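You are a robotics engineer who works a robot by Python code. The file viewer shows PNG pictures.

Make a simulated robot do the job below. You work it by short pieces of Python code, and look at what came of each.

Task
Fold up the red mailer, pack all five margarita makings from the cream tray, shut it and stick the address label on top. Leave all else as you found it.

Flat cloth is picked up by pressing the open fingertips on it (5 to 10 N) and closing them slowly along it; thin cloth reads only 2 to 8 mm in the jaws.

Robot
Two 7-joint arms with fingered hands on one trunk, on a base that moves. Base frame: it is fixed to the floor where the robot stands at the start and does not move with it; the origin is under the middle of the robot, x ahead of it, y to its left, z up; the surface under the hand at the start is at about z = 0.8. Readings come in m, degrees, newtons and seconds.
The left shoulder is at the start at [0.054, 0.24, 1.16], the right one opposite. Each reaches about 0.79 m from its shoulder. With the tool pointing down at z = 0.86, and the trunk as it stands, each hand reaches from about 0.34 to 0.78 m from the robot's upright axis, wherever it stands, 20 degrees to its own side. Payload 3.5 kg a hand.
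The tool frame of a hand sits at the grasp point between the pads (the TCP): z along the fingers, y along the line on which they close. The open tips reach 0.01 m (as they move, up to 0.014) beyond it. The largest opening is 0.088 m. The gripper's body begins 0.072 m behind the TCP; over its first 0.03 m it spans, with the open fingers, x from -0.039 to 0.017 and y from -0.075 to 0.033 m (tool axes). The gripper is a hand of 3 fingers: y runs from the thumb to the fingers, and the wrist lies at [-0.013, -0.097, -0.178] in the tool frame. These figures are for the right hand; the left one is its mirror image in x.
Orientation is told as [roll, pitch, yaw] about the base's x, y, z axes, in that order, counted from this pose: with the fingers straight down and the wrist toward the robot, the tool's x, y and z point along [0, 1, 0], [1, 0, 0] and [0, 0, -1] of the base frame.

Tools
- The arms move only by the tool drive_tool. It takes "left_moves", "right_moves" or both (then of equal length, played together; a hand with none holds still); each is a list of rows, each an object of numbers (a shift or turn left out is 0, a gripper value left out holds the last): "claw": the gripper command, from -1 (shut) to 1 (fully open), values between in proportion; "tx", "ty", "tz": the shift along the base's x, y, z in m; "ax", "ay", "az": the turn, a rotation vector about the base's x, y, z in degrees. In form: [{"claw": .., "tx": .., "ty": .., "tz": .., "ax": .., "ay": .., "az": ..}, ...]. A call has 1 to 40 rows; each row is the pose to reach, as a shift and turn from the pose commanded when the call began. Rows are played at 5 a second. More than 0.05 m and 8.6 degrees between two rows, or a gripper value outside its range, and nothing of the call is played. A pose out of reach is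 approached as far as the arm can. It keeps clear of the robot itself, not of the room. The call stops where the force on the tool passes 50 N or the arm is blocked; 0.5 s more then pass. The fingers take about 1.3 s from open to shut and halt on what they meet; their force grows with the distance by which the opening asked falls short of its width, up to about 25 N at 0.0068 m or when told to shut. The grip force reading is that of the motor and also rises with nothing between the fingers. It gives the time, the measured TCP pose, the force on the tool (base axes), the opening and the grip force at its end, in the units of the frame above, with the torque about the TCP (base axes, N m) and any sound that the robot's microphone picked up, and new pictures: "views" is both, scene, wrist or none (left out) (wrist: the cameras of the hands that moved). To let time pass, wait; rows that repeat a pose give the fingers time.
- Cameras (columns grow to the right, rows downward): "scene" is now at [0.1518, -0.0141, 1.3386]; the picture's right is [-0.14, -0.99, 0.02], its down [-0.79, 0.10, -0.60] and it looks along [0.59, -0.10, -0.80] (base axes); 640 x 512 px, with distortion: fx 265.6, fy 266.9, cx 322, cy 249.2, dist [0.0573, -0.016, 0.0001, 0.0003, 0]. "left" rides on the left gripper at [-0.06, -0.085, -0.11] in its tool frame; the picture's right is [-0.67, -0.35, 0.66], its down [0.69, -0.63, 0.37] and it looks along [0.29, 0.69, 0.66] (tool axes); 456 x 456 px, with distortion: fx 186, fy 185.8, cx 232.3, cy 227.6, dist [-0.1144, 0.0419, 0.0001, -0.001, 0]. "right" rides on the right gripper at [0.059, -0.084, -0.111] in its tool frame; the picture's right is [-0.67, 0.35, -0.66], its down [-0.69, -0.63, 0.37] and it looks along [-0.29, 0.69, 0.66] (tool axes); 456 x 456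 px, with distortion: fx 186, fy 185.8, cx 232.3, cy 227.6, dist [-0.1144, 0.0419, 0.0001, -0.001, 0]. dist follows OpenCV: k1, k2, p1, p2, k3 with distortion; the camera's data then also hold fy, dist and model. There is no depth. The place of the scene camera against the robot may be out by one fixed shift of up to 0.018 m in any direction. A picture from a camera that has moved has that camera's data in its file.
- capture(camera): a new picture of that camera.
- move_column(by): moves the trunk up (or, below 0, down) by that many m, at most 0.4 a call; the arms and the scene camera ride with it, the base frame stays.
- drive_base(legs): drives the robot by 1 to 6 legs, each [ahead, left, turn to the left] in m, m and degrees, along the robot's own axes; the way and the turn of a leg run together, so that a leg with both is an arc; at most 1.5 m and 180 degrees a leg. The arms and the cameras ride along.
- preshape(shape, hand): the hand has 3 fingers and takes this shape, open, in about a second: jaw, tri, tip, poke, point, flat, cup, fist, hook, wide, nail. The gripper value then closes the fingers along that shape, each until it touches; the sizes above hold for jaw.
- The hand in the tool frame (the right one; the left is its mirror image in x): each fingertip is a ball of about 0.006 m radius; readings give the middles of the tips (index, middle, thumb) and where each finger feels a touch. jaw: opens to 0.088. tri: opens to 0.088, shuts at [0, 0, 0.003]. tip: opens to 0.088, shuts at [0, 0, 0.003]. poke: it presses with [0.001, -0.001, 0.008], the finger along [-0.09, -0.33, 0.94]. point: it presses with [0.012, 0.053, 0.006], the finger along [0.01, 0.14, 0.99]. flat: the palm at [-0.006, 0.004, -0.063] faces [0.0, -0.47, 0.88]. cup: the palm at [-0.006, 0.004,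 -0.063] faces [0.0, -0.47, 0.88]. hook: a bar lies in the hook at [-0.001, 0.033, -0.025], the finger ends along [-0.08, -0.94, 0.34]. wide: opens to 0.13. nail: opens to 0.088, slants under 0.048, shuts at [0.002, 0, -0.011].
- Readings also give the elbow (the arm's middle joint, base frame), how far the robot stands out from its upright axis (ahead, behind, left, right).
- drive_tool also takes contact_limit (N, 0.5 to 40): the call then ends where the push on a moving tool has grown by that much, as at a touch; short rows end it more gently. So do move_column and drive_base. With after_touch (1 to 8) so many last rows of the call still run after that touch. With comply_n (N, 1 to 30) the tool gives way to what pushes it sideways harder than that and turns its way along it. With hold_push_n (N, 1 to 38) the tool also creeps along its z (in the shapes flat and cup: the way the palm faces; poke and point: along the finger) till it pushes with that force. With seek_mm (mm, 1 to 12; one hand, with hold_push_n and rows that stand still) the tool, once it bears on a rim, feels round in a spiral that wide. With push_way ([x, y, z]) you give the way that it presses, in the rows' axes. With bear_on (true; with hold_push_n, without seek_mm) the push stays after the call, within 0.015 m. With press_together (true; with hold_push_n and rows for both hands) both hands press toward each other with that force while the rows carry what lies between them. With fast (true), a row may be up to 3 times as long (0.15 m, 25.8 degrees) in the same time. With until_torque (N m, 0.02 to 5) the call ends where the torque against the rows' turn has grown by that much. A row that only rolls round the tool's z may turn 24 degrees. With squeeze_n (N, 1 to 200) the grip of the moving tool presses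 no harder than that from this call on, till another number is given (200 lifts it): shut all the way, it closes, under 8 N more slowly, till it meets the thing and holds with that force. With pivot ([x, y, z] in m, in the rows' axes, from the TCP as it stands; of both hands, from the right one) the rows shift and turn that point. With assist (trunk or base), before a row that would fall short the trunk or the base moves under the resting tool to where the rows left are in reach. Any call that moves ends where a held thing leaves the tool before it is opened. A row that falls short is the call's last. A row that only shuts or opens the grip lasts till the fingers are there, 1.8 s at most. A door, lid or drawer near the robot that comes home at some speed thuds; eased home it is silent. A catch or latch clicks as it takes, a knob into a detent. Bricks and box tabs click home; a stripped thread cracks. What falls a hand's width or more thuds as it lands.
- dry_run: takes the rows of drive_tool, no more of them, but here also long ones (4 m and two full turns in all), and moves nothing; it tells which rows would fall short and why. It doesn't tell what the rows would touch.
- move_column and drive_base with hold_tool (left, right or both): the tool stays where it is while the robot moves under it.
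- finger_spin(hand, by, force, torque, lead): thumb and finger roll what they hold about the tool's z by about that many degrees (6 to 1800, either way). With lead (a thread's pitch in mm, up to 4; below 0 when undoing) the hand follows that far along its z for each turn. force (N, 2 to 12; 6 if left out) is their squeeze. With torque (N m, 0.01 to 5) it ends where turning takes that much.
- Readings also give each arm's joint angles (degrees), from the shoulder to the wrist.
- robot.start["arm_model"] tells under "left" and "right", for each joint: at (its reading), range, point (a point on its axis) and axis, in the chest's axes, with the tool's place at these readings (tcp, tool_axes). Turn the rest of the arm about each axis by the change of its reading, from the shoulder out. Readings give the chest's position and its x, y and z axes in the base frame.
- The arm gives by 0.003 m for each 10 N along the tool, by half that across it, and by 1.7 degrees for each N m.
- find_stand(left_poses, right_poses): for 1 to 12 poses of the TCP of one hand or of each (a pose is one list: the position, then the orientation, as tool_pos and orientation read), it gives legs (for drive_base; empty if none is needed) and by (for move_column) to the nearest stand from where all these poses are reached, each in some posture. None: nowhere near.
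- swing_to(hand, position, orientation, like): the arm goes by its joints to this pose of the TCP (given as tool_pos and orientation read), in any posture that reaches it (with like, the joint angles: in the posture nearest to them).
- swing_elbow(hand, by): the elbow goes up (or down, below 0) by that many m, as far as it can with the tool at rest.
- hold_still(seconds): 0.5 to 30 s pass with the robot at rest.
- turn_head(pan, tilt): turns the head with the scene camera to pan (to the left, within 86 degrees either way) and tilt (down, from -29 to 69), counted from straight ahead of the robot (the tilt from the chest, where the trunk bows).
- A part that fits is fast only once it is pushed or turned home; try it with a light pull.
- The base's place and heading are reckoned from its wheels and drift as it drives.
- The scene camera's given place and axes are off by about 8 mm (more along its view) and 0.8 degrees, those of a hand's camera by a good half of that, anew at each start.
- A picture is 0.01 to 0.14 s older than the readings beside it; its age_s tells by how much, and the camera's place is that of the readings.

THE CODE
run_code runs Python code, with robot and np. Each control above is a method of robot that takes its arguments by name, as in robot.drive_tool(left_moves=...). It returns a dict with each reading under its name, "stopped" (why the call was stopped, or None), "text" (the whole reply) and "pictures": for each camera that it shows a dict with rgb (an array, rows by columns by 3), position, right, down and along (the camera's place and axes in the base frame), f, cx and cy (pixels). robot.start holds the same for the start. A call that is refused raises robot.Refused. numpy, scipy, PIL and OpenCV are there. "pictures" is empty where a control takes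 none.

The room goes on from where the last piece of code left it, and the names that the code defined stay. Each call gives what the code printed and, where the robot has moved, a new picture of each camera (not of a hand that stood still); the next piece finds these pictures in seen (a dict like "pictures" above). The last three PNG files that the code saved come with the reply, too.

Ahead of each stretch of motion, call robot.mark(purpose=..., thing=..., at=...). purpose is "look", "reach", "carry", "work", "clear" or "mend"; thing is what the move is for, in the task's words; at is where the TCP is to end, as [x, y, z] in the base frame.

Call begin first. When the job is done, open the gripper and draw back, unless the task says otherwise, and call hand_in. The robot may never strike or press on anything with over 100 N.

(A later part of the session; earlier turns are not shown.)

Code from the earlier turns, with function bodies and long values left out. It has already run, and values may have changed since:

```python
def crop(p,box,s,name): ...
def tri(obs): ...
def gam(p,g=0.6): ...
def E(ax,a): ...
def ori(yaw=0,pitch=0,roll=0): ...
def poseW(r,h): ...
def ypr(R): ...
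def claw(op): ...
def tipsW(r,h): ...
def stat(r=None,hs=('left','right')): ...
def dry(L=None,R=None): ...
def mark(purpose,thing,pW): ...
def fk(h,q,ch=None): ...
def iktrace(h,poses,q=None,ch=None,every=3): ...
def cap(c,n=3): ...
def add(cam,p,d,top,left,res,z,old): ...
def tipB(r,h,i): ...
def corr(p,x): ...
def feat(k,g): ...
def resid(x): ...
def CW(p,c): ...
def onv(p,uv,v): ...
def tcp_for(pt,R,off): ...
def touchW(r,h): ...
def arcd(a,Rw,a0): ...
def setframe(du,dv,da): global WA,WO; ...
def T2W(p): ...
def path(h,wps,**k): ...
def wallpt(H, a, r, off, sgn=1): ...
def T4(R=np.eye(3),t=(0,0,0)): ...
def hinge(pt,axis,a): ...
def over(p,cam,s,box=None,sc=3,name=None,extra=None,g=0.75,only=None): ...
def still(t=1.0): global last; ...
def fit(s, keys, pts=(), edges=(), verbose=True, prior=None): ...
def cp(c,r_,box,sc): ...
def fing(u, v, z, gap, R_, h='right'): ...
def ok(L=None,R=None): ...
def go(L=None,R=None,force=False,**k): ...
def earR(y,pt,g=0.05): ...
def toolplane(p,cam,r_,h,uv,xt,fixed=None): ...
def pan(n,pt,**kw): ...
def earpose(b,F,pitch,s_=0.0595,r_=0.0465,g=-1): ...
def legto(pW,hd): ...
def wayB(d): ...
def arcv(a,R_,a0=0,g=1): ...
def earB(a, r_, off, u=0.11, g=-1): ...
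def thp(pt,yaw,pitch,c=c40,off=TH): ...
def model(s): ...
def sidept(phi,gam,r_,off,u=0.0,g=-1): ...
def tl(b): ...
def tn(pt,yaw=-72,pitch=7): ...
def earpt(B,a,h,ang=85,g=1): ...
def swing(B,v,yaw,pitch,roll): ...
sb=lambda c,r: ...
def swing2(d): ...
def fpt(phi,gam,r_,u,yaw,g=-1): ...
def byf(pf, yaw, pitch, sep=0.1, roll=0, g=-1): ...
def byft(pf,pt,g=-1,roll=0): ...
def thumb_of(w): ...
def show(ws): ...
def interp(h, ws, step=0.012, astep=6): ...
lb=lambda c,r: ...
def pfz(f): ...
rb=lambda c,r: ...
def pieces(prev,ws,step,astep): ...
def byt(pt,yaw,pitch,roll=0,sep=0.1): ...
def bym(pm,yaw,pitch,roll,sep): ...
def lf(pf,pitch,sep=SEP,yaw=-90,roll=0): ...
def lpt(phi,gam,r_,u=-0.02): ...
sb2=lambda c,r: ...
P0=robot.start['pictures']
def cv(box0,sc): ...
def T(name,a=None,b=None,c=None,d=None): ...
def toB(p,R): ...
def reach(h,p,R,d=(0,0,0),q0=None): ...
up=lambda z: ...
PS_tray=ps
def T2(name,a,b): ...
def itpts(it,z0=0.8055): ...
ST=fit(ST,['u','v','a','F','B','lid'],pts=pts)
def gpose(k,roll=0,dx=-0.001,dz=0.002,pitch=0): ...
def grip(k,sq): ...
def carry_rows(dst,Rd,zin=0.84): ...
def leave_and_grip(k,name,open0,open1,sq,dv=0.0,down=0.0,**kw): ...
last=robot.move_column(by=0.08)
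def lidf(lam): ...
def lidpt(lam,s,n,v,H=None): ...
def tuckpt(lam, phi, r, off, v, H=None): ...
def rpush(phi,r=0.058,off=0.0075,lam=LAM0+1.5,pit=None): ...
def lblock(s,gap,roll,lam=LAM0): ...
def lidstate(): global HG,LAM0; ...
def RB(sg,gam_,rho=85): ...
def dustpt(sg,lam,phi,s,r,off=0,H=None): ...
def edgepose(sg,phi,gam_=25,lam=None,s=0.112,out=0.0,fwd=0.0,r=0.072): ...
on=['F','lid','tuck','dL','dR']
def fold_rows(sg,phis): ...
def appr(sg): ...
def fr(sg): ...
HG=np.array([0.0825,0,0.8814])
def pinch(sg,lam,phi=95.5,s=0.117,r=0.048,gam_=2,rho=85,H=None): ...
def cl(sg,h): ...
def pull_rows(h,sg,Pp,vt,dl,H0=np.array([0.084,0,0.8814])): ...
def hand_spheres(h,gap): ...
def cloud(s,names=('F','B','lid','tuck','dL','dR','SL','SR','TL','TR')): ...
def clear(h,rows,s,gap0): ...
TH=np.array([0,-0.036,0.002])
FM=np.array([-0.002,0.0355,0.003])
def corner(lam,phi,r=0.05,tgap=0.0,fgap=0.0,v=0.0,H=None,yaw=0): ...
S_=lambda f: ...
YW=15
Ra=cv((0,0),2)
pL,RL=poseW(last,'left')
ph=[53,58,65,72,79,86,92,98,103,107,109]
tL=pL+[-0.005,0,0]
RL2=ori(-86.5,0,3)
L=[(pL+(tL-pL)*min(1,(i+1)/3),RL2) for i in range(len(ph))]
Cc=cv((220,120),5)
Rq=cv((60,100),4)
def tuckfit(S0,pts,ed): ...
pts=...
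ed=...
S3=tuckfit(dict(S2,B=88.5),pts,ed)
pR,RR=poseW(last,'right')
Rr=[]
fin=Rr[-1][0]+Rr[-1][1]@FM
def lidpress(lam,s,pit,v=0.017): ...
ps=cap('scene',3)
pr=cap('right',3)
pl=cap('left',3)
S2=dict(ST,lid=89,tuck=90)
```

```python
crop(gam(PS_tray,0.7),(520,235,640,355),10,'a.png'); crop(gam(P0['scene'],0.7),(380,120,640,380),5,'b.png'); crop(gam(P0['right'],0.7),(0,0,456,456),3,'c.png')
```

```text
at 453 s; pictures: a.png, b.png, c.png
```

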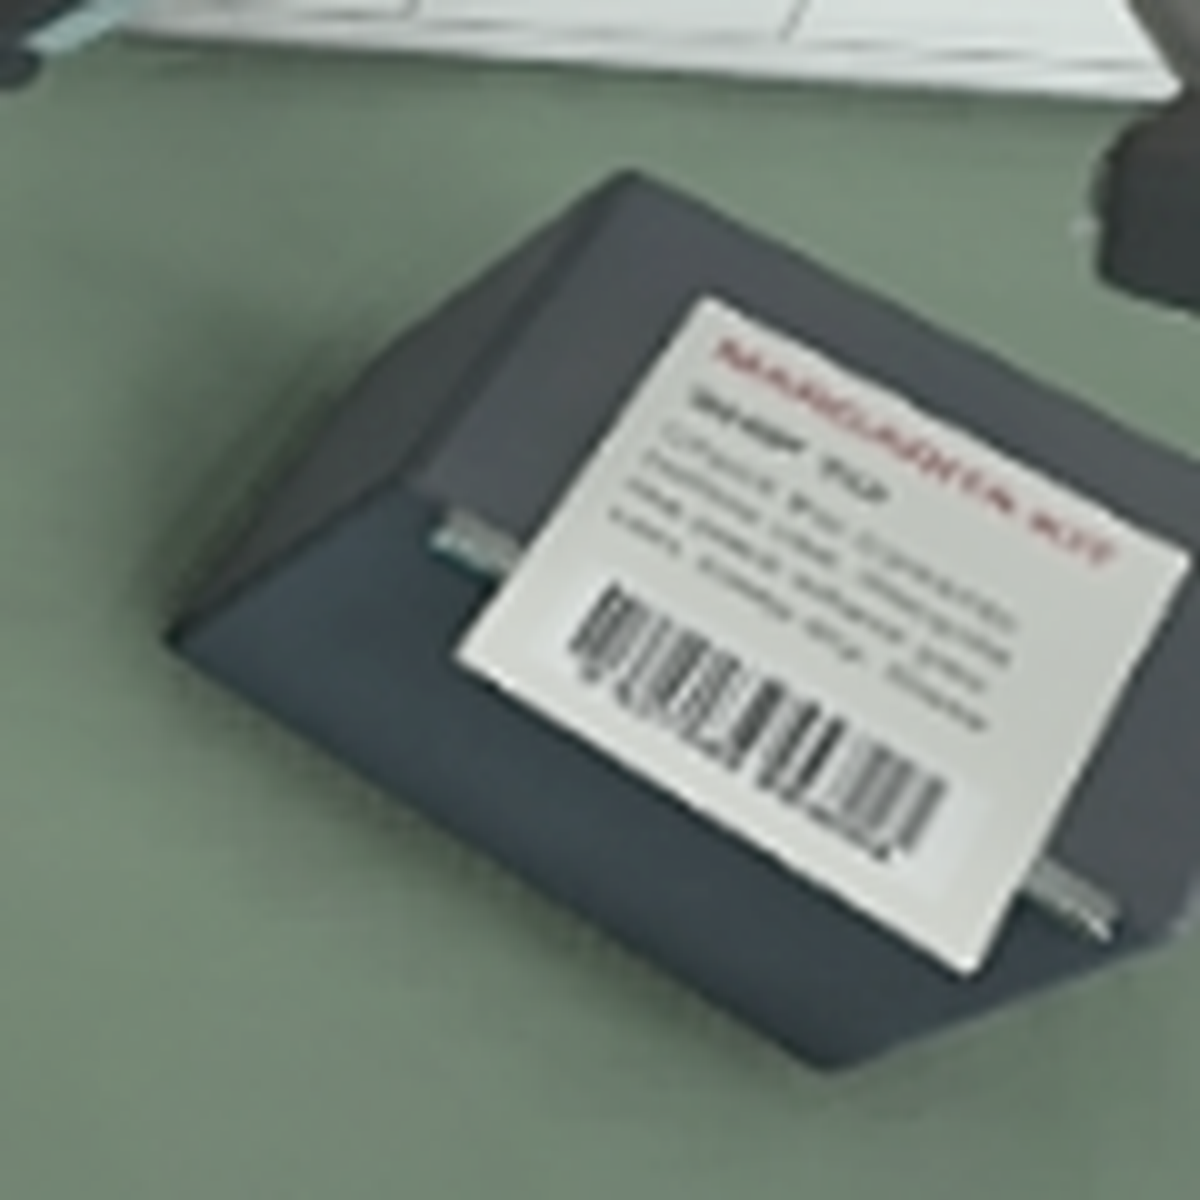

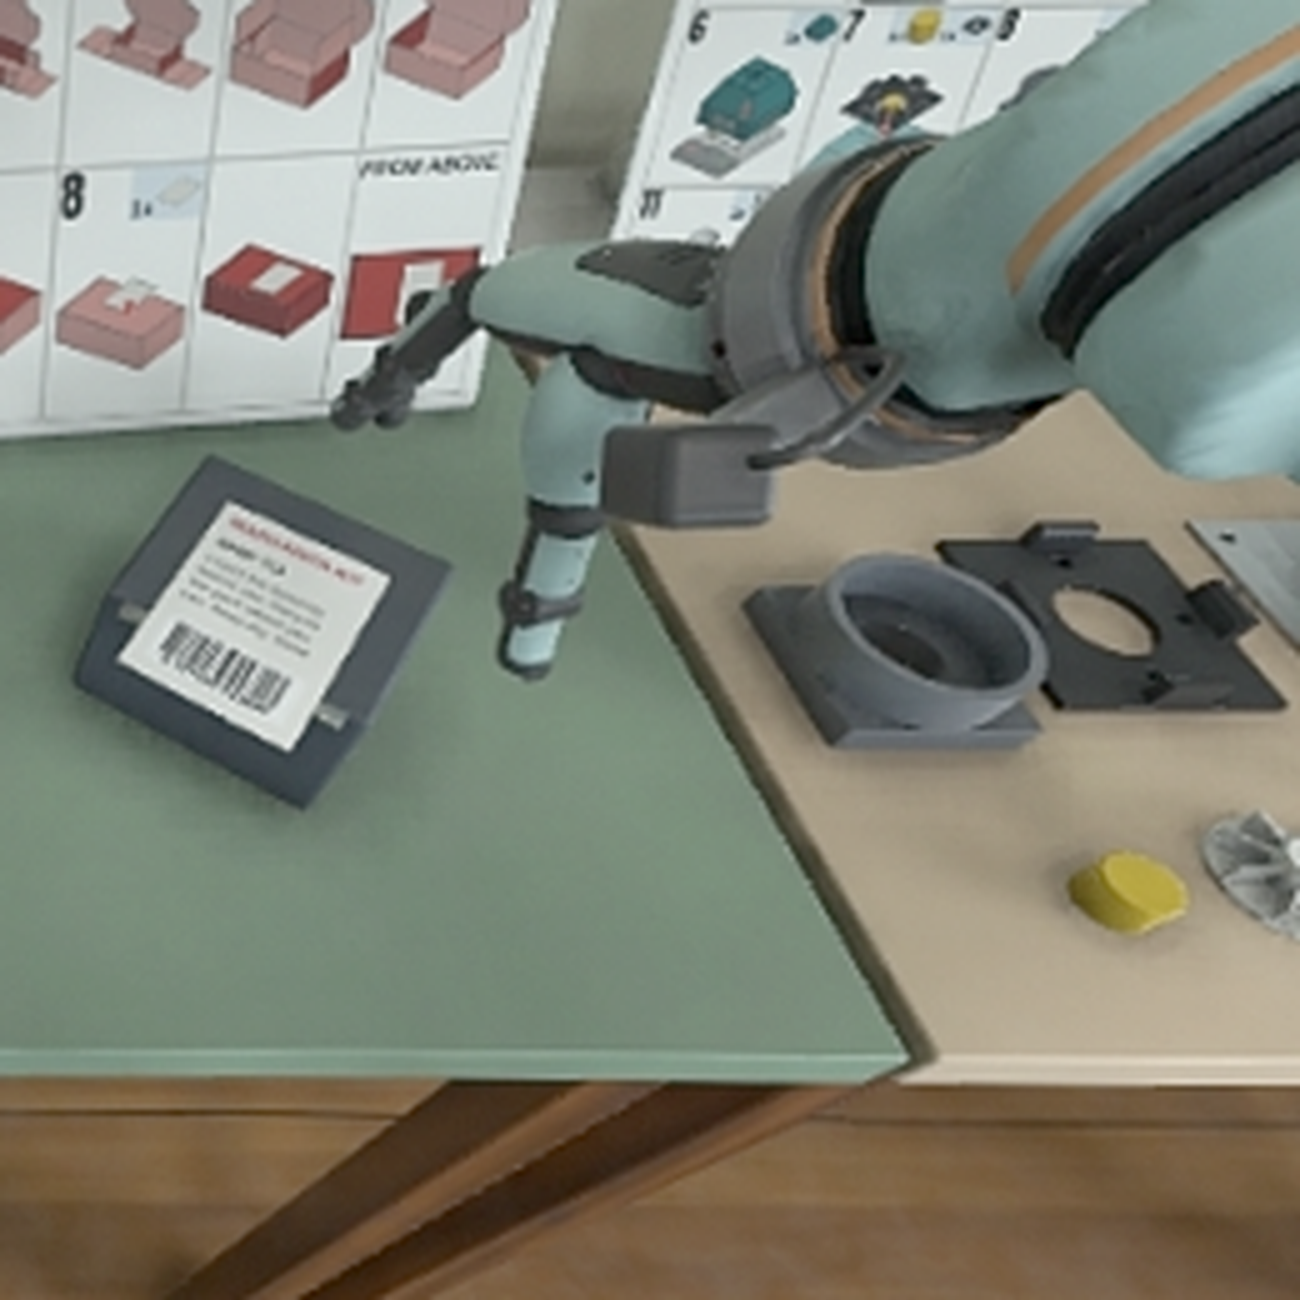

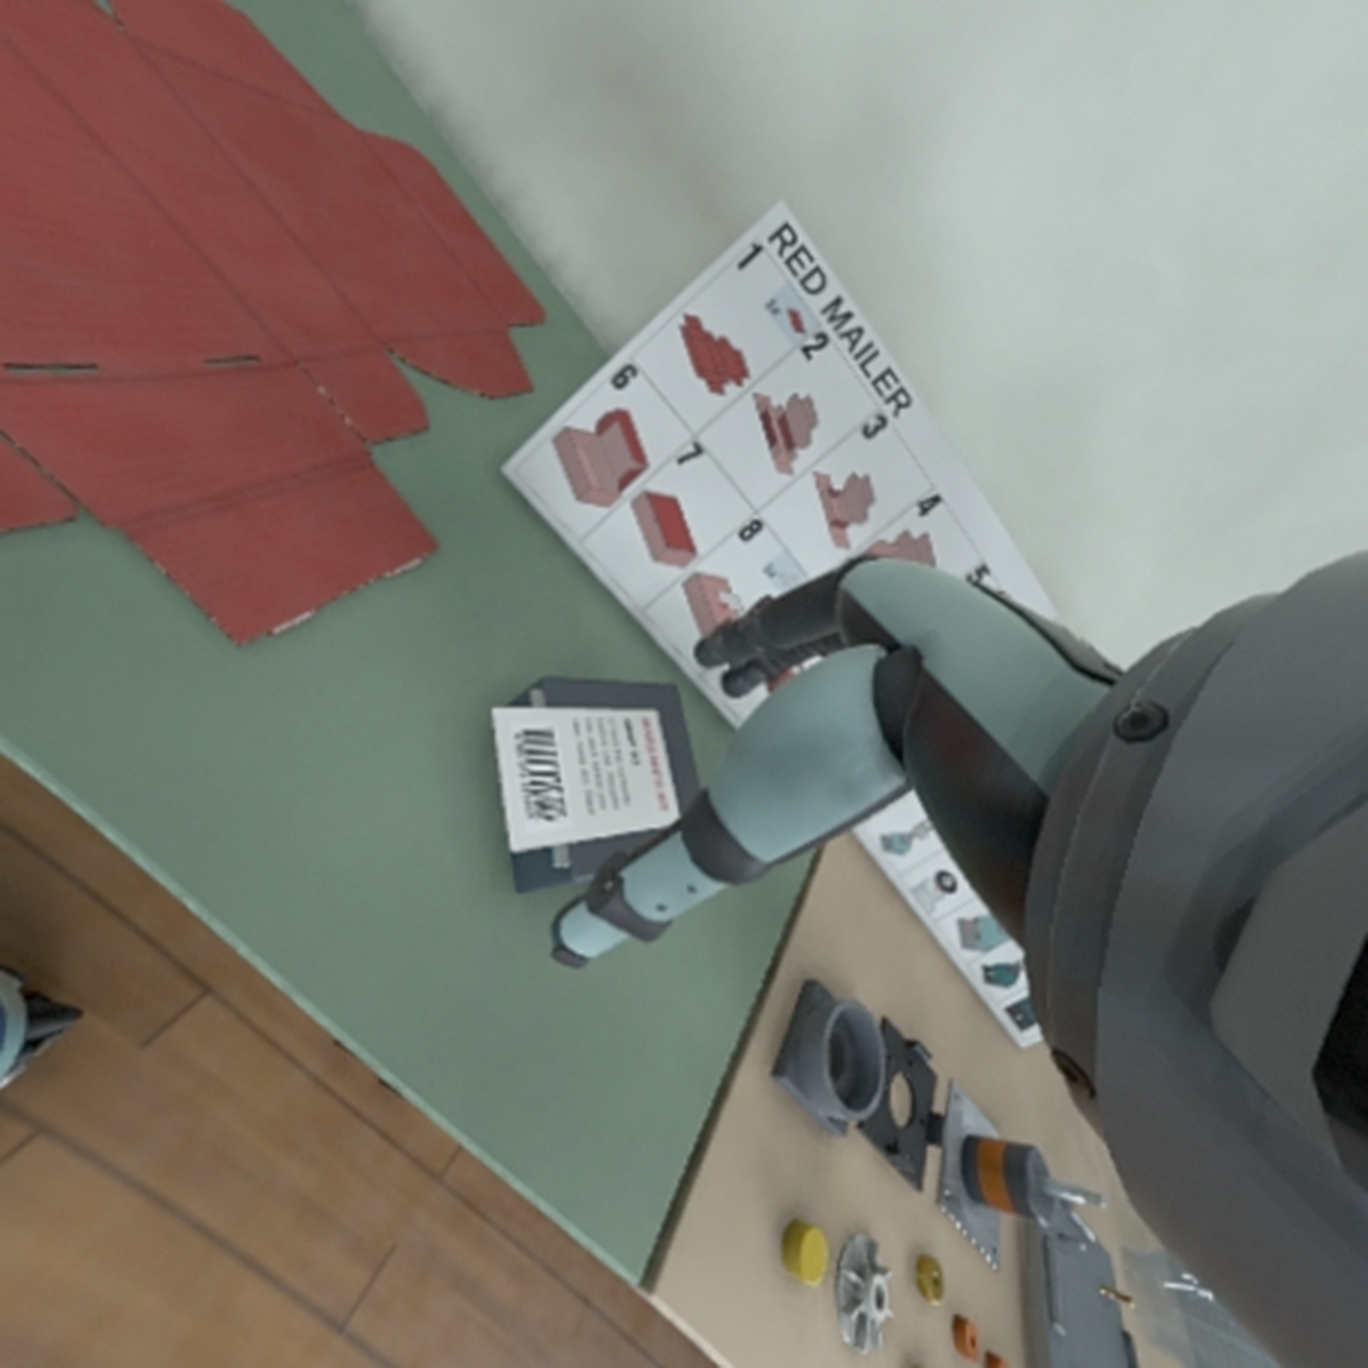

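```python
Aa=cv((520,235),10); Bb=cv((380,120),5); Cc=cv((0,0),3)
c1=CW(PS_tray,'scene'); c2=CW(P0['scene'],'scene'); c3=CW(P0['right'],'right')
def T3(name,a=None,b=None,c=None):
    obs=[(cam,f(*x)) for cam,f,x in((c1,Aa,a),(c2,Bb,b),(c3,Cc,c)) if x is not None]
    X,r=tri(obs); print(name,X.round(4),(np.array(r)*1000).round(1)); return X
LB=np.array([T3('TL',(705,292),(226,500),(659,711)),T3('TR',(1195,555),(391,573),(680,823)),T3('BR',(970,980),(290,752),(511,851)),T3('BL',(452,657),(118,660),(492,708))])
print('start only'); LB0=np.array([T3('TL',None,(226,500),(659,711)),T3('TR',None,(391,573),(680,823)),T3('BR',None,(290,752),(511,851)),T3('BL',None,(118,660),(492,708))])
T3('st back-left',(630,167),(210,453),(677,686)); T3('st front-left',(402,470),(112,595),(545,678)); T3('bot FL',(162,640),(75,685),None); T3('bot FR',(828,1075),(305,810),(516,892))
T3('bar L',(440,530),(120,610),(538,690)); T3('bar R',(1112,925),(345,722),(563,867))
for Q in (LB,LB0):
    w=(Q[0]-Q[1]+Q[3]-Q[2])/2; l=(Q[0]+Q[1]-Q[2]-Q[3])/2
    print('w',np.linalg.norm(w).round(4),'l',np.linalg.norm(l).round(4),'yaw',np.degrees(np.arctan2(l[1],l[0])).round(1),np.degrees(np.arctan2(w[1],w[0])).round(1)-90,'slope',np.degrees(np.arcsin(l[2]/np.linalg.norm(l))).round(1))
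# sheet
crop(gam(PS_tray,0.9),(555,165,640,245),14,'a.png')
```

```text
TL [-0.0635 -0.4816  0.8735] [0.5 0.8 0.7]
TR [-0.1254 -0.5265  0.8779] [0.6 1.5 1.7]
BR [-0.1979 -0.4399  0.8743] [0.4 0.6 0.2]
BL [-0.1385 -0.3916  0.8737] [0.5 0.8 0.5]
start only
TL [-0.0605 -0.4837  0.8696] [0.4 0.4]
TR [-0.1318 -0.5195  0.8875] [1.3 1.3]
BR [-0.1987 -0.439   0.8767] [0. 0.]
BL [-0.1403 -0.3908  0.8766] [0.2 0.2]
st back-left [-0.0327 -0.4879  0.872 ] [0.4 0.9 1.3]
st front-left [-0.0999 -0.4068  0.8702] [1.3 1.8 0.7]
bot FL [-0.0968 -0.411   0.7931] [0.7 0.7]
bot FR [-0.1927 -0.4772  0.8042] [0.7 1.3 0.7]
bar L [-0.1109 -0.4065  0.8711] [0.7 0.4 1. ]
bar R [-0.1897 -0.4693  0.874 ] [0.4 0.7 0.4]
w 0.0765 l 0.1151 yaw -50.1 -52.4 slope 0.8
w 0.0778 l 0.1136 yaw -49.7 -57.1 slope 1.0
at 453 s; pictures: a.png
```

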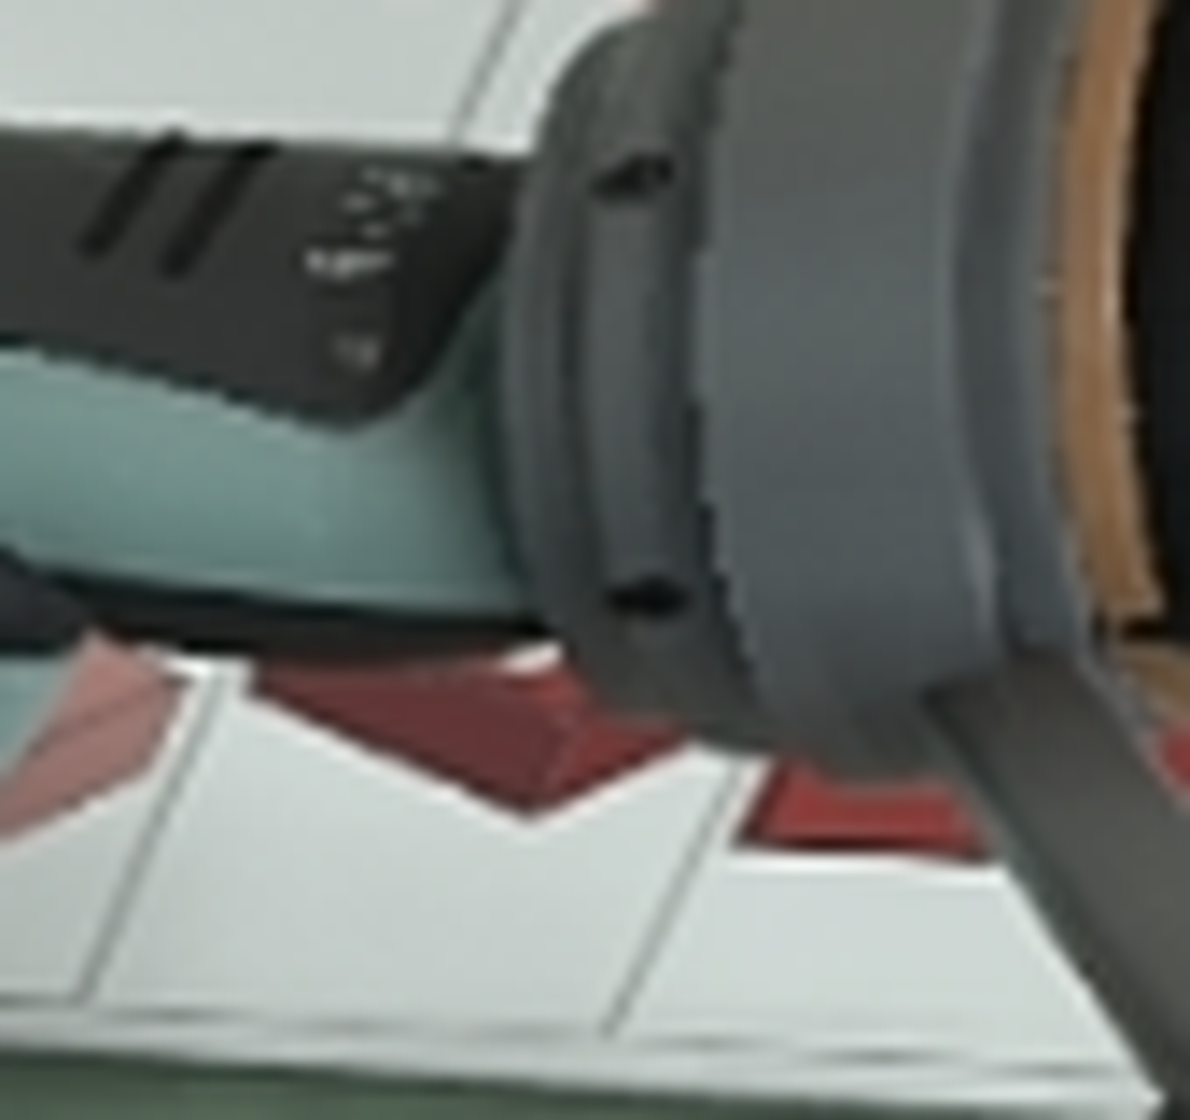

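```python
LC=np.array([-0.168,-0.416,0.875]); LY=-50.8; LA=np.array([np.cos(np.radians(LY)),np.sin(np.radians(LY)),0])
PIT=62
Rg=ori(LY,PIT); pg=tcp_for(LC+0.015*LA,Rg,[0,0,0.003])
pre=pg-0.04*LA+up(0.002)
pR,RR=poseW(last,'right'); pL,RL=poseW(last,'left')
wr=[(pR+[-0.002,-0.004,0.025],RR,claw(0.06)),(np.array([-0.09,-0.12,0.935]),ori(0,20),claw(0.05)),(np.array([-0.165,-0.29,0.905]),ori(-33,48),claw(0.04)),(pre,Rg,claw(0.034))]
wl=[(pL+[0.008,0.002,0.012],RL,claw(0.06)),(np.array([0.095,0.025,0.915]),ori(-87,0,3),claw(0.05)),(np.array([0.06,0.10,0.935]),ori(-88,0,3),claw(0.04))]
Rr=path('right',wr,step=0.035,astep=6.5); L=path('left',wl,step=0.018)
print(len(Rr),len(L)); L=L+[L[-1]]*(len(Rr)-len(L))
ST.update(lid=91.5,tuck=90)
clear('right',Rr,ST,0.06); clear('left',L,ST,0.06); q=iktrace('right',Rr,every=3); iktrace('right',[(pg,Rg)],q=q)
print(ok(L,Rr)); 
P,r=hand_spheres('right',0.034); X=pg+P@Rg.T; print((X[:,2]-r).round(3)); print('table edge',[T2W([-0.166,v,0.8]).round(3) for v in (-0.4,-0.2,0)], X[-2:].round(3))
```

```text
17 9
right 21:lid/0 33:lid/0 40:F/2 45:F/2 49:F/2 52:SR/2 63:SR/0 79:SR/0 98:SR/0 120:SR/0 144:SR/2 157:SR/15 156:SR/15 157:SR/15 162:SR/15 168:SR/15 171:SR/15
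left 4:lid/3 9:lid/0 19:lid/0 27:B/0 32:lid/0 37:lid/0 41:lid/0 43:lid/0 43:lid/0 43:lid/0 43:lid/0 43:lid/0 43:lid/0 43:lid/0 43:lid/0 43:lid/0 43:lid/0
   right 0 [-0.069  0.007  0.911] [ 72.  39. -74. 123.  59. -96. 107.] err 0.0 0.0 elbow [-0.2  -0.32  1.09]
   right 3 [-0.082 -0.079  0.933] [  65.   54.  -73.  138.   49. -103.  119.] err 0.0 0.0 elbow [-0.25 -0.39  1.09]
   right 6 [-0.106 -0.166  0.932] [ -5. -22.  -8. 143.   9. -80.   7.] err 0.0029 0.2 elbow [-0.49 -0.06  0.88]
   right 9 [-0.142 -0.233  0.919] [-21. -22.  -5. 143.  -1. -44.   1.] err 0.0046 0.8 elbow [-0.56 -0.05  0.9 ]
   right 12 [-0.169 -0.305  0.902] [-26. -22.   4. 137. -19. -18.  13.] err 0.0 0.0 elbow [-0.58 -0.05  0.91]
   right 15 [-0.184 -0.383  0.882] [-21. -13.  11. 124. -97. -22. 100.] err 0.0 0.0 elbow [-0.58 -0.1   0.89]
   right 16 [-0.185 -0.395  0.878] [-20. -11.  11. 122. -99. -26. 107.] err 0.0 0.0 elbow [-0.58 -0.11  0.88]
   right 0 [-0.16  -0.426  0.876] [-12.  -9.  17. 117. -94. -23. 101.] err 0.0 0.0 elbow [-0.55 -0.13  0.87]
DRY: right hand would fall short: row 7, 8, 9, 10, 11, 12, 13, 14, 15, 16, 17 (row 7: joint 4 at its end (1 is at the shoulder); short by 0.005 m and 1.0 degrees; another posture of the arm reaches the last pose; with assist the robot looks for a place from which the rows are in reach)
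left fingertips at the last pose, as now bent (base frame): [[0.607, 0.22, 0.932], [0.621, 0.222, 0.932], [0.602, 0.293, 0.932]]
right fingertips at the last pose, as now bent (base frame): [[0.425, -0.27, 0.909], [0.415, -0.279, 0.91], [0.397, -0.249, 0.846]]
False
[0.889 0.889 0.849 0.906 0.906 0.919 0.922 0.918 0.92  0.85  0.857 0.896 0.871 0.847 0.824 0.834]
table edge [array([-0.278, -0.354,  0.8  ]), array([-0.233, -0.159,  0.8  ]), array([-0.187,  0.035,  0.8  ])] [[-0.298 -0.277  0.874]
 [-0.201 -0.282  0.854]]
at 453 s; pictures: scene
```

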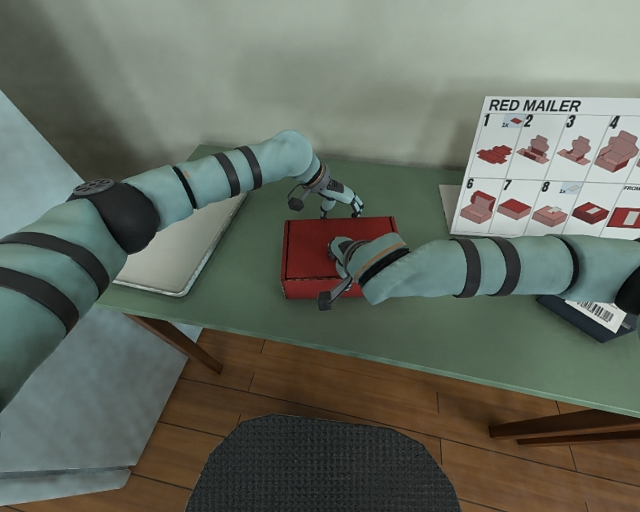

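```python
wr=[(pR+[-0.002,-0.002,0.022],ori(15,10),claw(0.06)),(np.array([-0.065,-0.06,0.94]),ori(10,40),claw(0.05)),(np.array([-0.075,-0.19,0.92]),ori(-8,58),claw(0.04)),(np.array([-0.14,-0.32,0.893]),ori(-36,61),claw(0.036)),(pre,Rg,claw(0.034))]
Rr=path('right',wr,step=0.035,astep=7); L=path('left',wl,step=0.018)
print(len(Rr),len(L)); L=L+[L[-1]]*(len(Rr)-len(L))
clear('right',Rr,ST,0.06); q=iktrace('right',Rr,every=2); iktrace('right',[(pg,Rg)],q=q)
print(ok(L,Rr)); r_=dry(R=Rr+[(pg,Rg)])
print([round(float((w[0]+hand_spheres('right',0.04)[0]@w[1].T)[:,2].min()),3) for w in Rr])
```

```text
16 9
right 24:lid/0 28:F/2 32:F/2 33:F/2 32:lid/2 30:tuck/2 24:F/2 33:SR/2 64:SR/2 95:SR/9 111:SR/15 122:SR/15 134:SR/15 149:SR/15 164:SR/15 171:SR/15
   right 0 [-0.069  0.007  0.91 ] [ 70.  39. -75. 125.  53. -96. 109.] err 0.0 0.0 elbow [-0.21 -0.32  1.08]
   right 2 [-0.067 -0.015  0.932] [ 65.  44. -76. 133.  34. -98. 114.] err 0.0 0.0 elbow [-0.23 -0.35  1.06]
   right 4 [-0.065 -0.056  0.94 ] [ 59.  52. -81. 136.   8. -95. 121.] err 0.0 0.0 elbow [-0.27 -0.39  1.06]
   right 6 [-0.068 -0.121  0.933] [  50.   57.  -83.  135.   -9. -100.  130.] err 0.0 0.0 elbow [-0.31 -0.41  1.04]
   right 8 [-0.076 -0.198  0.919] [  41.   62.  -83.  130.  -21. -107.  142.] err 0.0 0.0 elbow [-0.36 -0.43  1.04]
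   right 10 [-0.105 -0.263  0.905] [  30.   64.  -75.  129.  -18. -119.  148.] err 0.0 0.0 elbow [-0.4  -0.44  1.02]
   right 12 [-0.144 -0.327  0.892] [  18.   64.  -66.  127.  -15. -129.  154.] err 0.0 0.0 elbow [-0.44 -0.44  1.01]
   right 14 [-0.178 -0.382  0.881] [   8.   64.  -57.  124.  -11. -134.  160.] err 0.0 0.0 elbow [-0.48 -0.44  1.01]
   right 15 [-0.185 -0.395  0.878] [   6.   64.  -55.  123.  -10. -135.  161.] err 0.0 0.0 elbow [-0.49 -0.44  1.01]
   right 0 [-0.16  -0.426  0.876] [  10.   67.  -55.  118.   -8. -128.  162.] err 0.0 0.0 elbow [-0.47 -0.45  1.02]
True
every row is in reach
right fingertips at the last pose, as now bent (base frame): [[0.453, -0.299, 0.907], [0.443, -0.308, 0.908], [0.425, -0.278, 0.844]]
[0.904, 0.914, 0.92, 0.923, 0.922, 0.919, 0.912, 0.903, 0.896, 0.889, 0.882, 0.875, 0.868, 0.862, 0.857, 0.855]
at 453 s; pictures: scene
```

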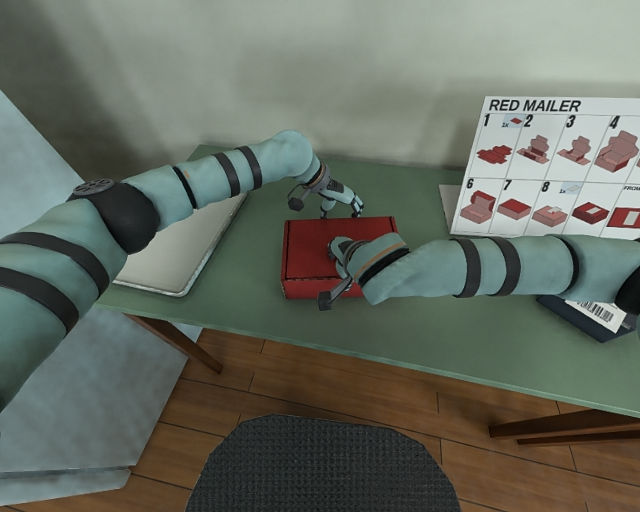

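```python
mark('reach','address label',pg)
go(L=L,R=Rr)
print(tipsW(last,'right').round(4),last['right_joint angles'])
ps=cap('scene',4); pr=cap('right',4); pl=cap('left',3)
def labpts(c,yaw,l=0.115,w=0.076,slope=0):
    a=E('z',yaw)@E('y',-slope)@np.array([1.,0,0]); b=E('z',yaw)@np.array([0,1.,0]); C=[c+w/2*b,c+w/2*b+l*a,c-w/2*b+l*a,c-w/2*b]
    return [C[i]+(C[(i+1)%4]-C[i])*t for i in range(4) for t in np.linspace(0,1,9)[:-1]]
over(pr,'right',None,sc=3,name='a.png',g=0.7,extra=labpts(LC,LY)); over(ps,'scene',None,box=(500,220,640,400),sc=7,name='b.png',extra=labpts(LC,LY))
over(ps,'scene',ST,box=(260,190,440,320),sc=7,name='c.png',only=['F','lid'])
```

```text
t 457.6 stopped: None
  left W [0.0603 0.1029 0.9352] ypr [-87.6  -0.    2.9] F [ 0.3  0.9 -0.8] gap 0.0402 grip 0.1
  right W [-0.1884 -0.3934  0.8783] ypr [-50.6  61.6  -0.2] F [ 0.4 -0.6 -0.3] gap 0.034 grip 0.0
  > left joints allow a turn about the tool's z of: [90.0, -130.0]
  > right joints allow a turn about the tool's z of: [100.0, -310.0]
[[-0.1761 -0.4014  0.8963]
 [-0.1863 -0.4091  0.8969]
 [-0.1954 -0.3851  0.8566]] [0.5, 61.6, -47.5, 124.1, -17.7, -126.9, 153.1]
at 458 s; pictures: scene, right, left, a.png, b.png, c.png
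```

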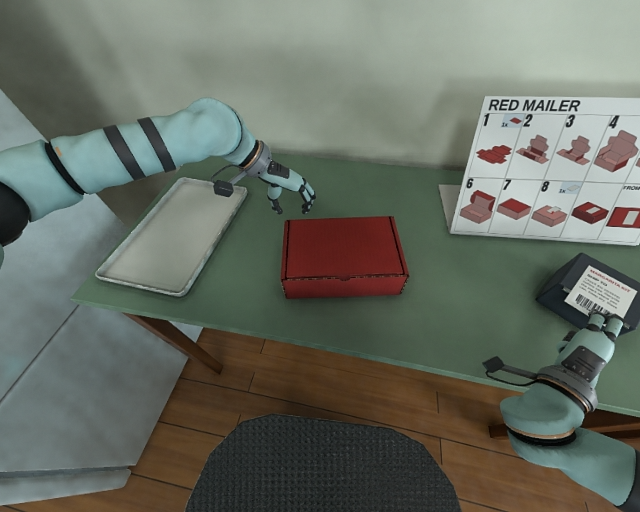

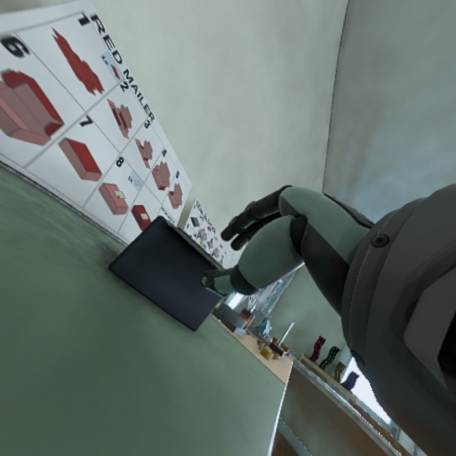

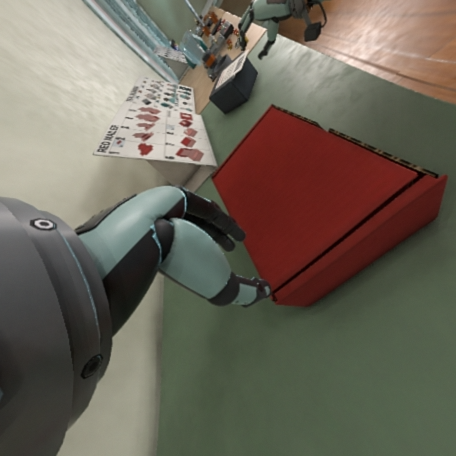

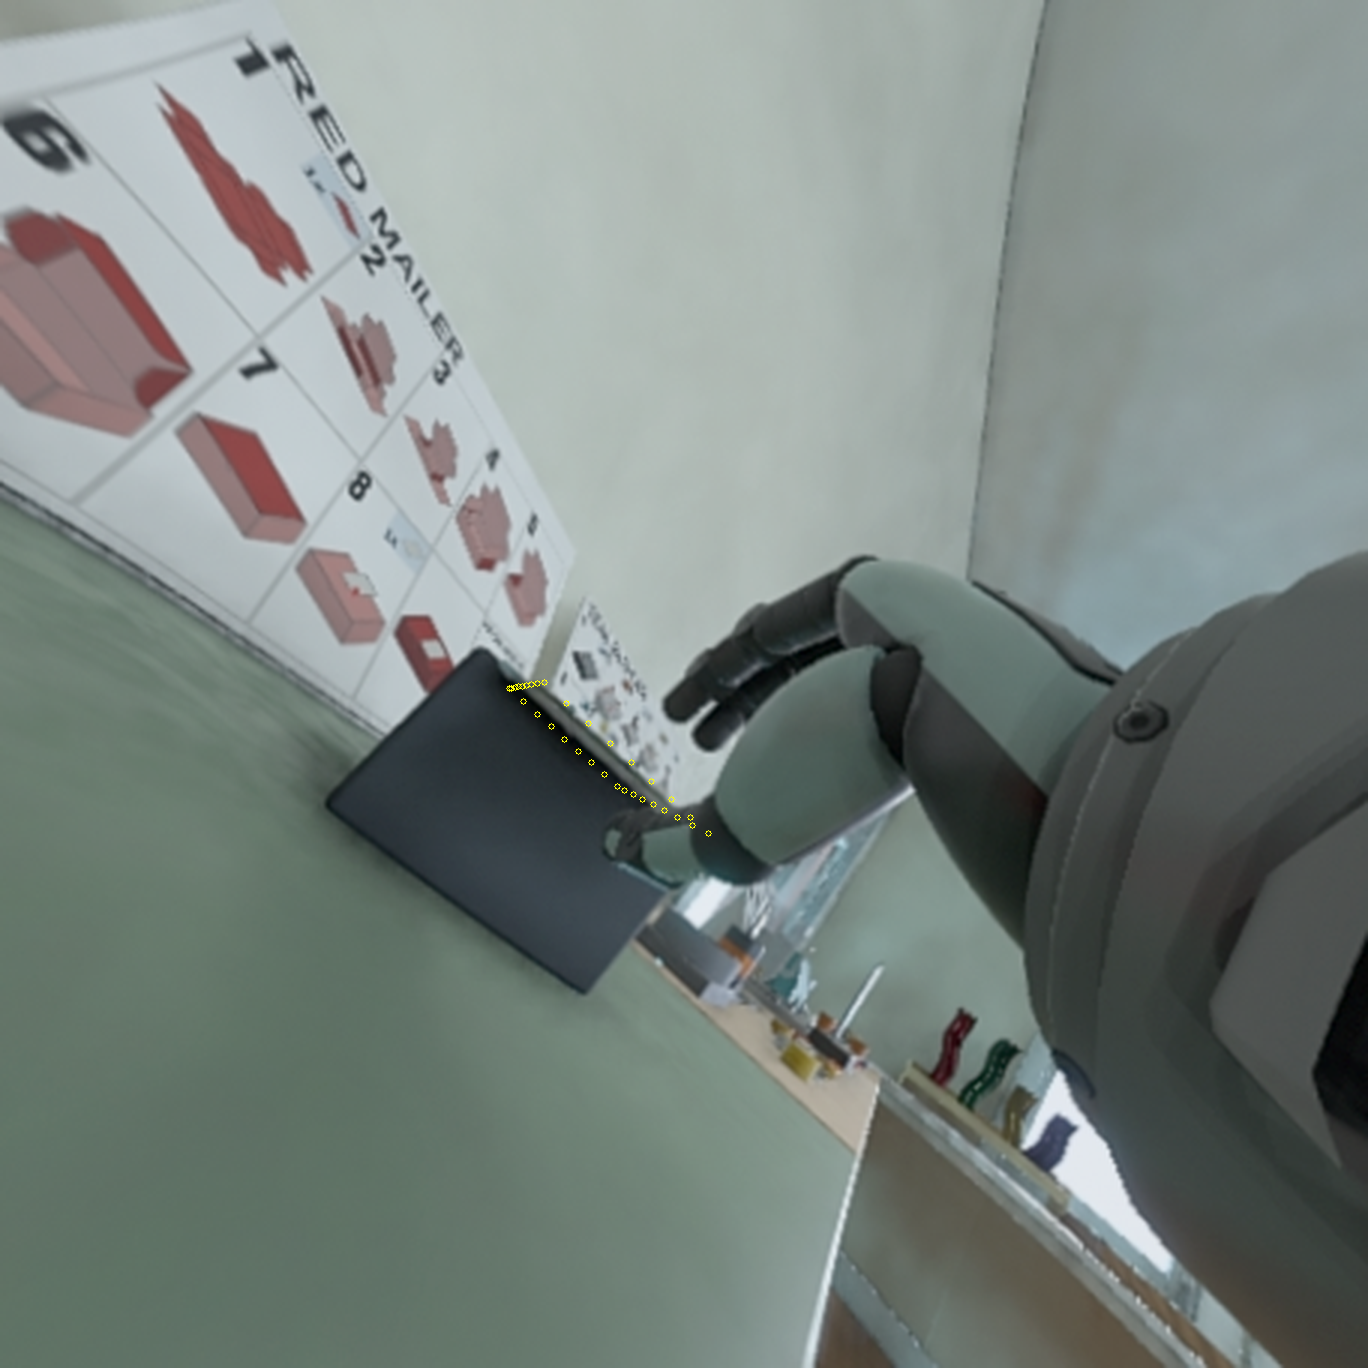

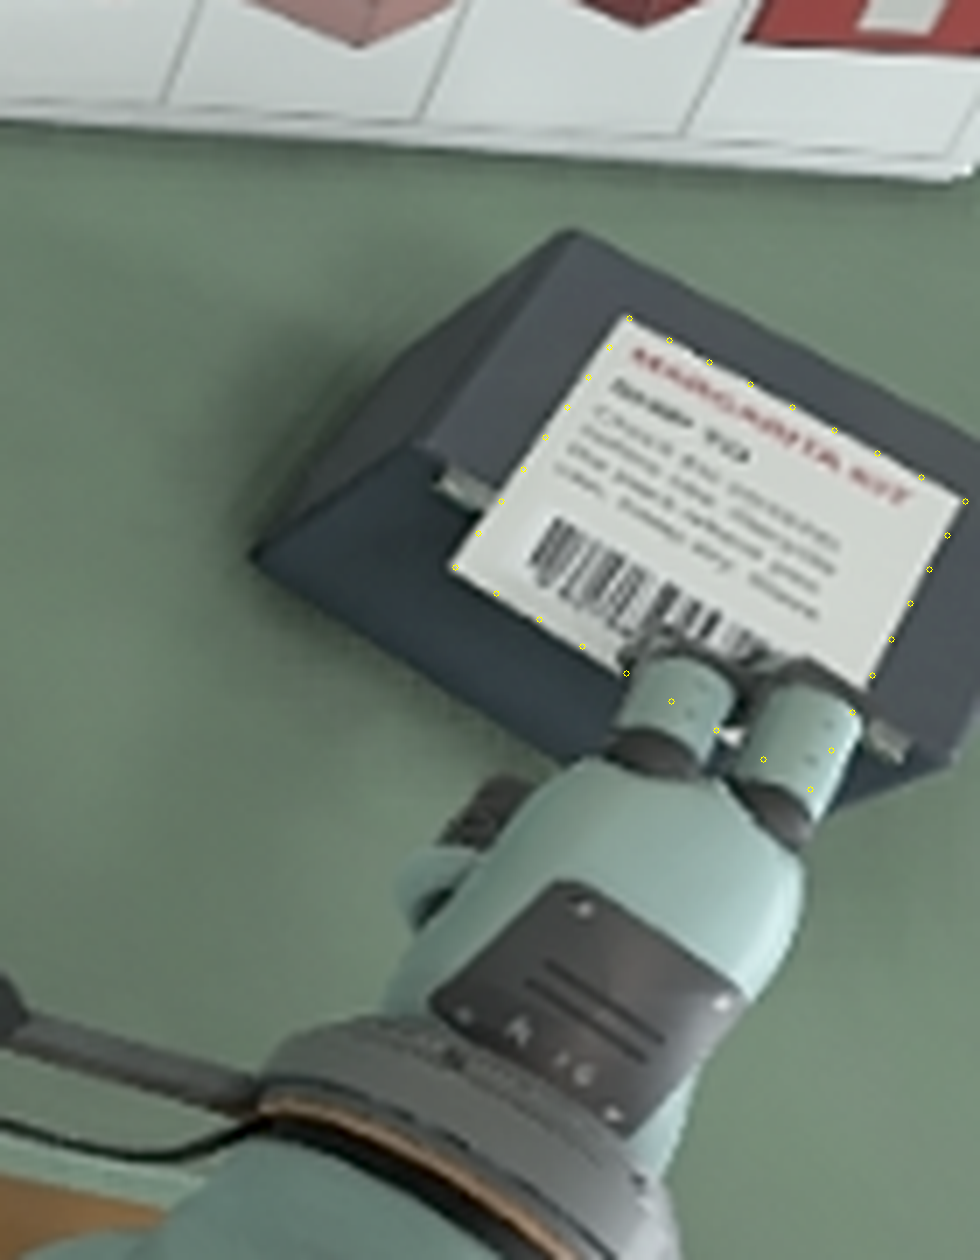

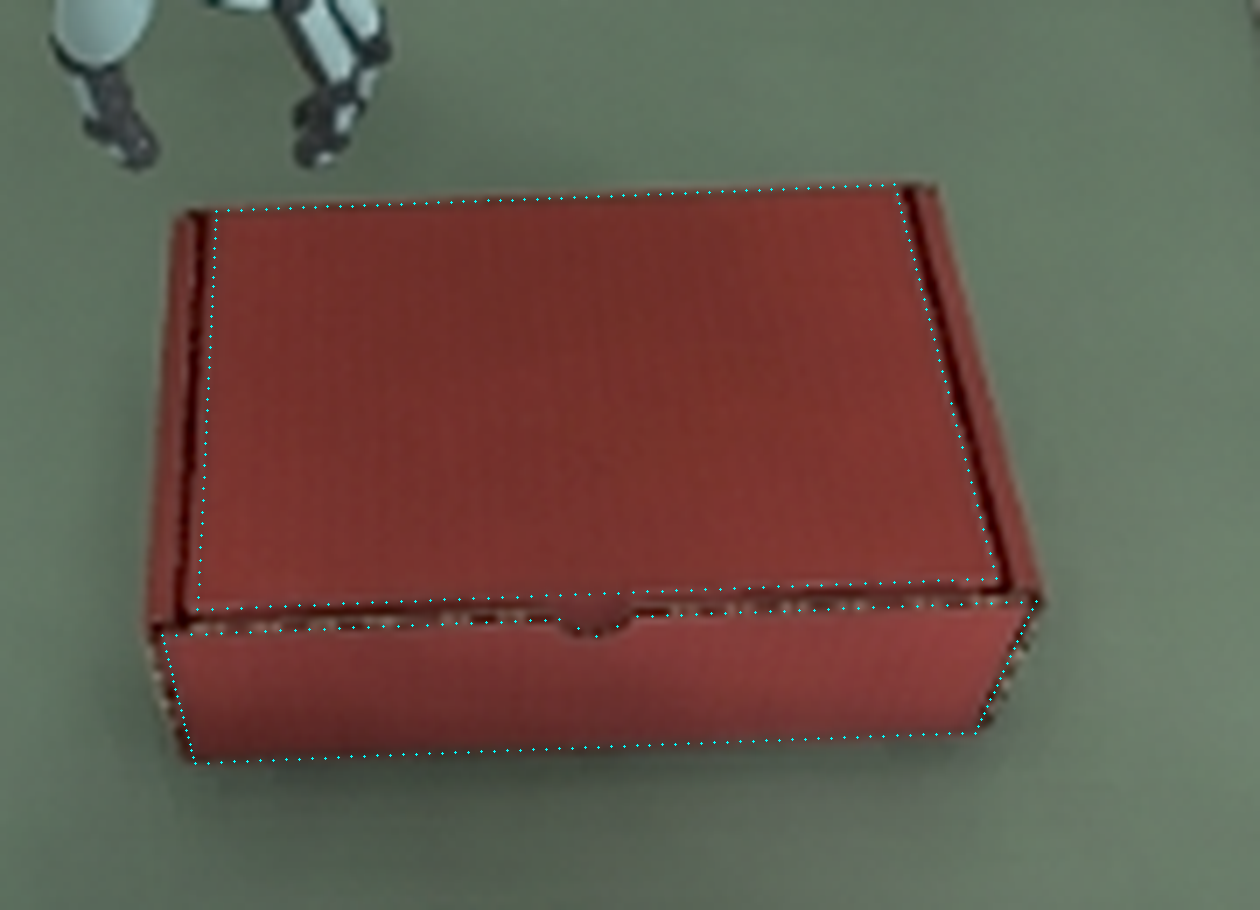

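```python
over(pr,'right',None,box=(140,195,260,300),sc=10,name='a.png',g=0.55,extra=labpts(LC,LY)[::2])
cR=CW(pr,'right'); print(cR['position'])
```

```text
[-0.2363 -0.247   0.8537]
at 458 s; pictures: a.png
```

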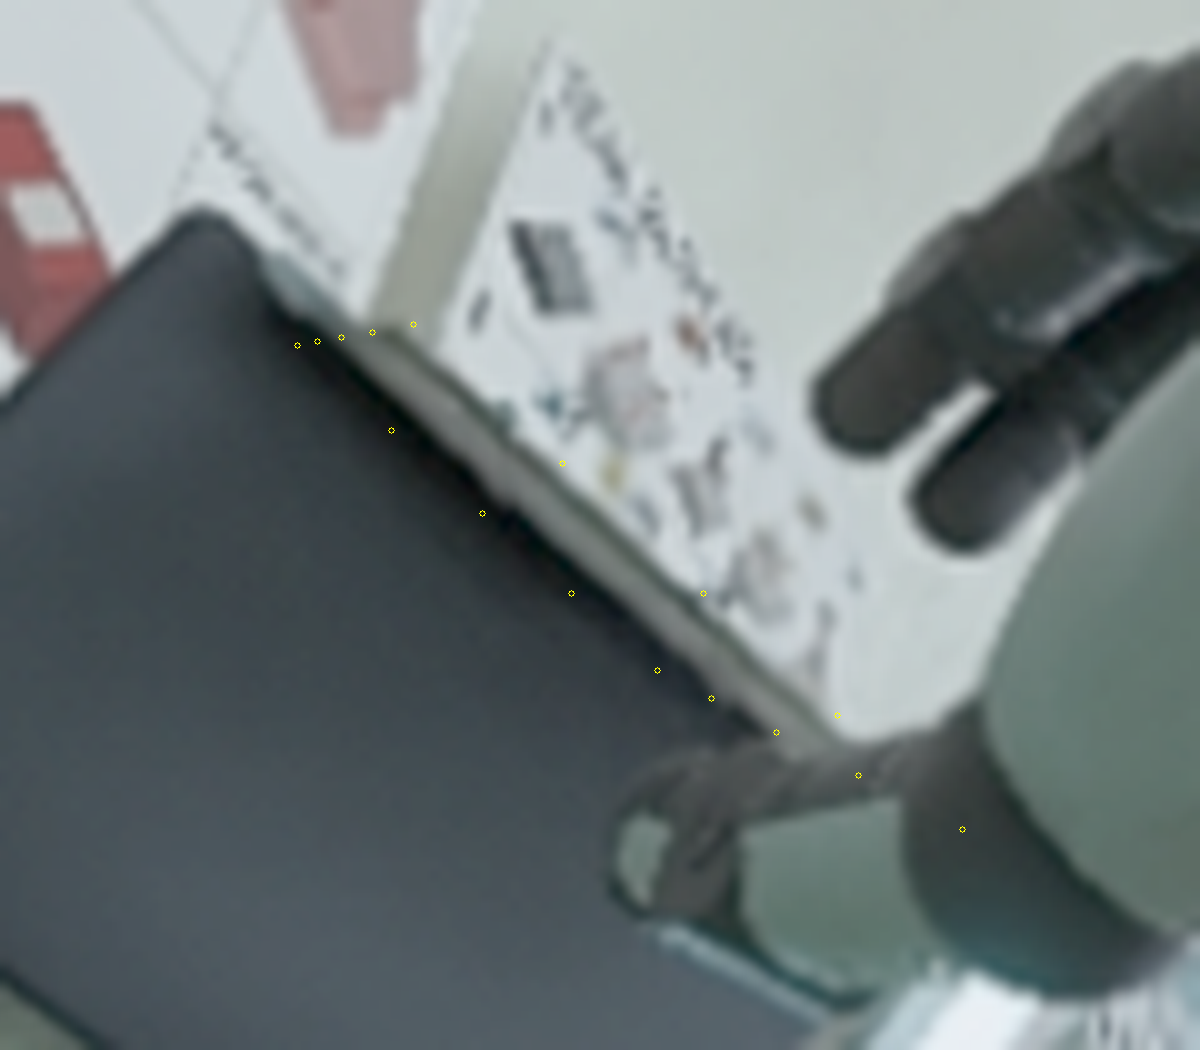

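```python
LC=np.array([-0.1675,-0.4172,0.8733]); Rg=ori(LY,63); pg=tcp_for(LC+0.0155*LA,Rg,[0,0,0.003])
p,R=poseW(last,'right')
Rr=pieces((p,R,claw(0.034)),[(pg-0.012*LA+up(0.001),Rg,claw(0.028)),(pg-0.003*LA,Rg,claw(0.022)),(pg,Rg,claw(0.016))],0.016,6)
Rr.append((pg,Rg,-1))
mark('reach','address label',pg)
go(R=Rr,squeeze_n=12)
print(touchW(last,'right'),tipsW(last,'right').round(4))
ps=cap('scene',3); pr=cap('right',3)
over(pr,'right',None,box=(120,150,330,330),sc=6,name='a.png',g=0.55,extra=labpts(LC,LY)[::2]); over(ps,'scene',None,box=(500,220,640,400),sc=6,name='b.png',extra=labpts(LC,LY))
```

```text
t 460.1 stopped: None
  right W [-0.1555 -0.4272  0.8778] ypr [-50.7  63.1  -0. ] F [ 1.5 -1.2  5.6] gap 0.0 grip 12.2
  > right_touch: [[0.0048, 0.0009, 0.0052], [-0.0093, 0.0004, 0.0057], [-0.0001, -0.0023, -0.002]]
  > right joints allow a turn about the tool's z of: [100.0, -310.0]
[array([-0.1486, -0.4281,  0.8762]), array([-0.1594, -0.4372,  0.8756]), array([-0.1574, -0.4251,  0.8767])] [[-0.1484 -0.4276  0.8783]
 [-0.1583 -0.4366  0.8812]
 [-0.1561 -0.4262  0.871 ]]
at 460 s; pictures: scene, right, a.png, b.png
```

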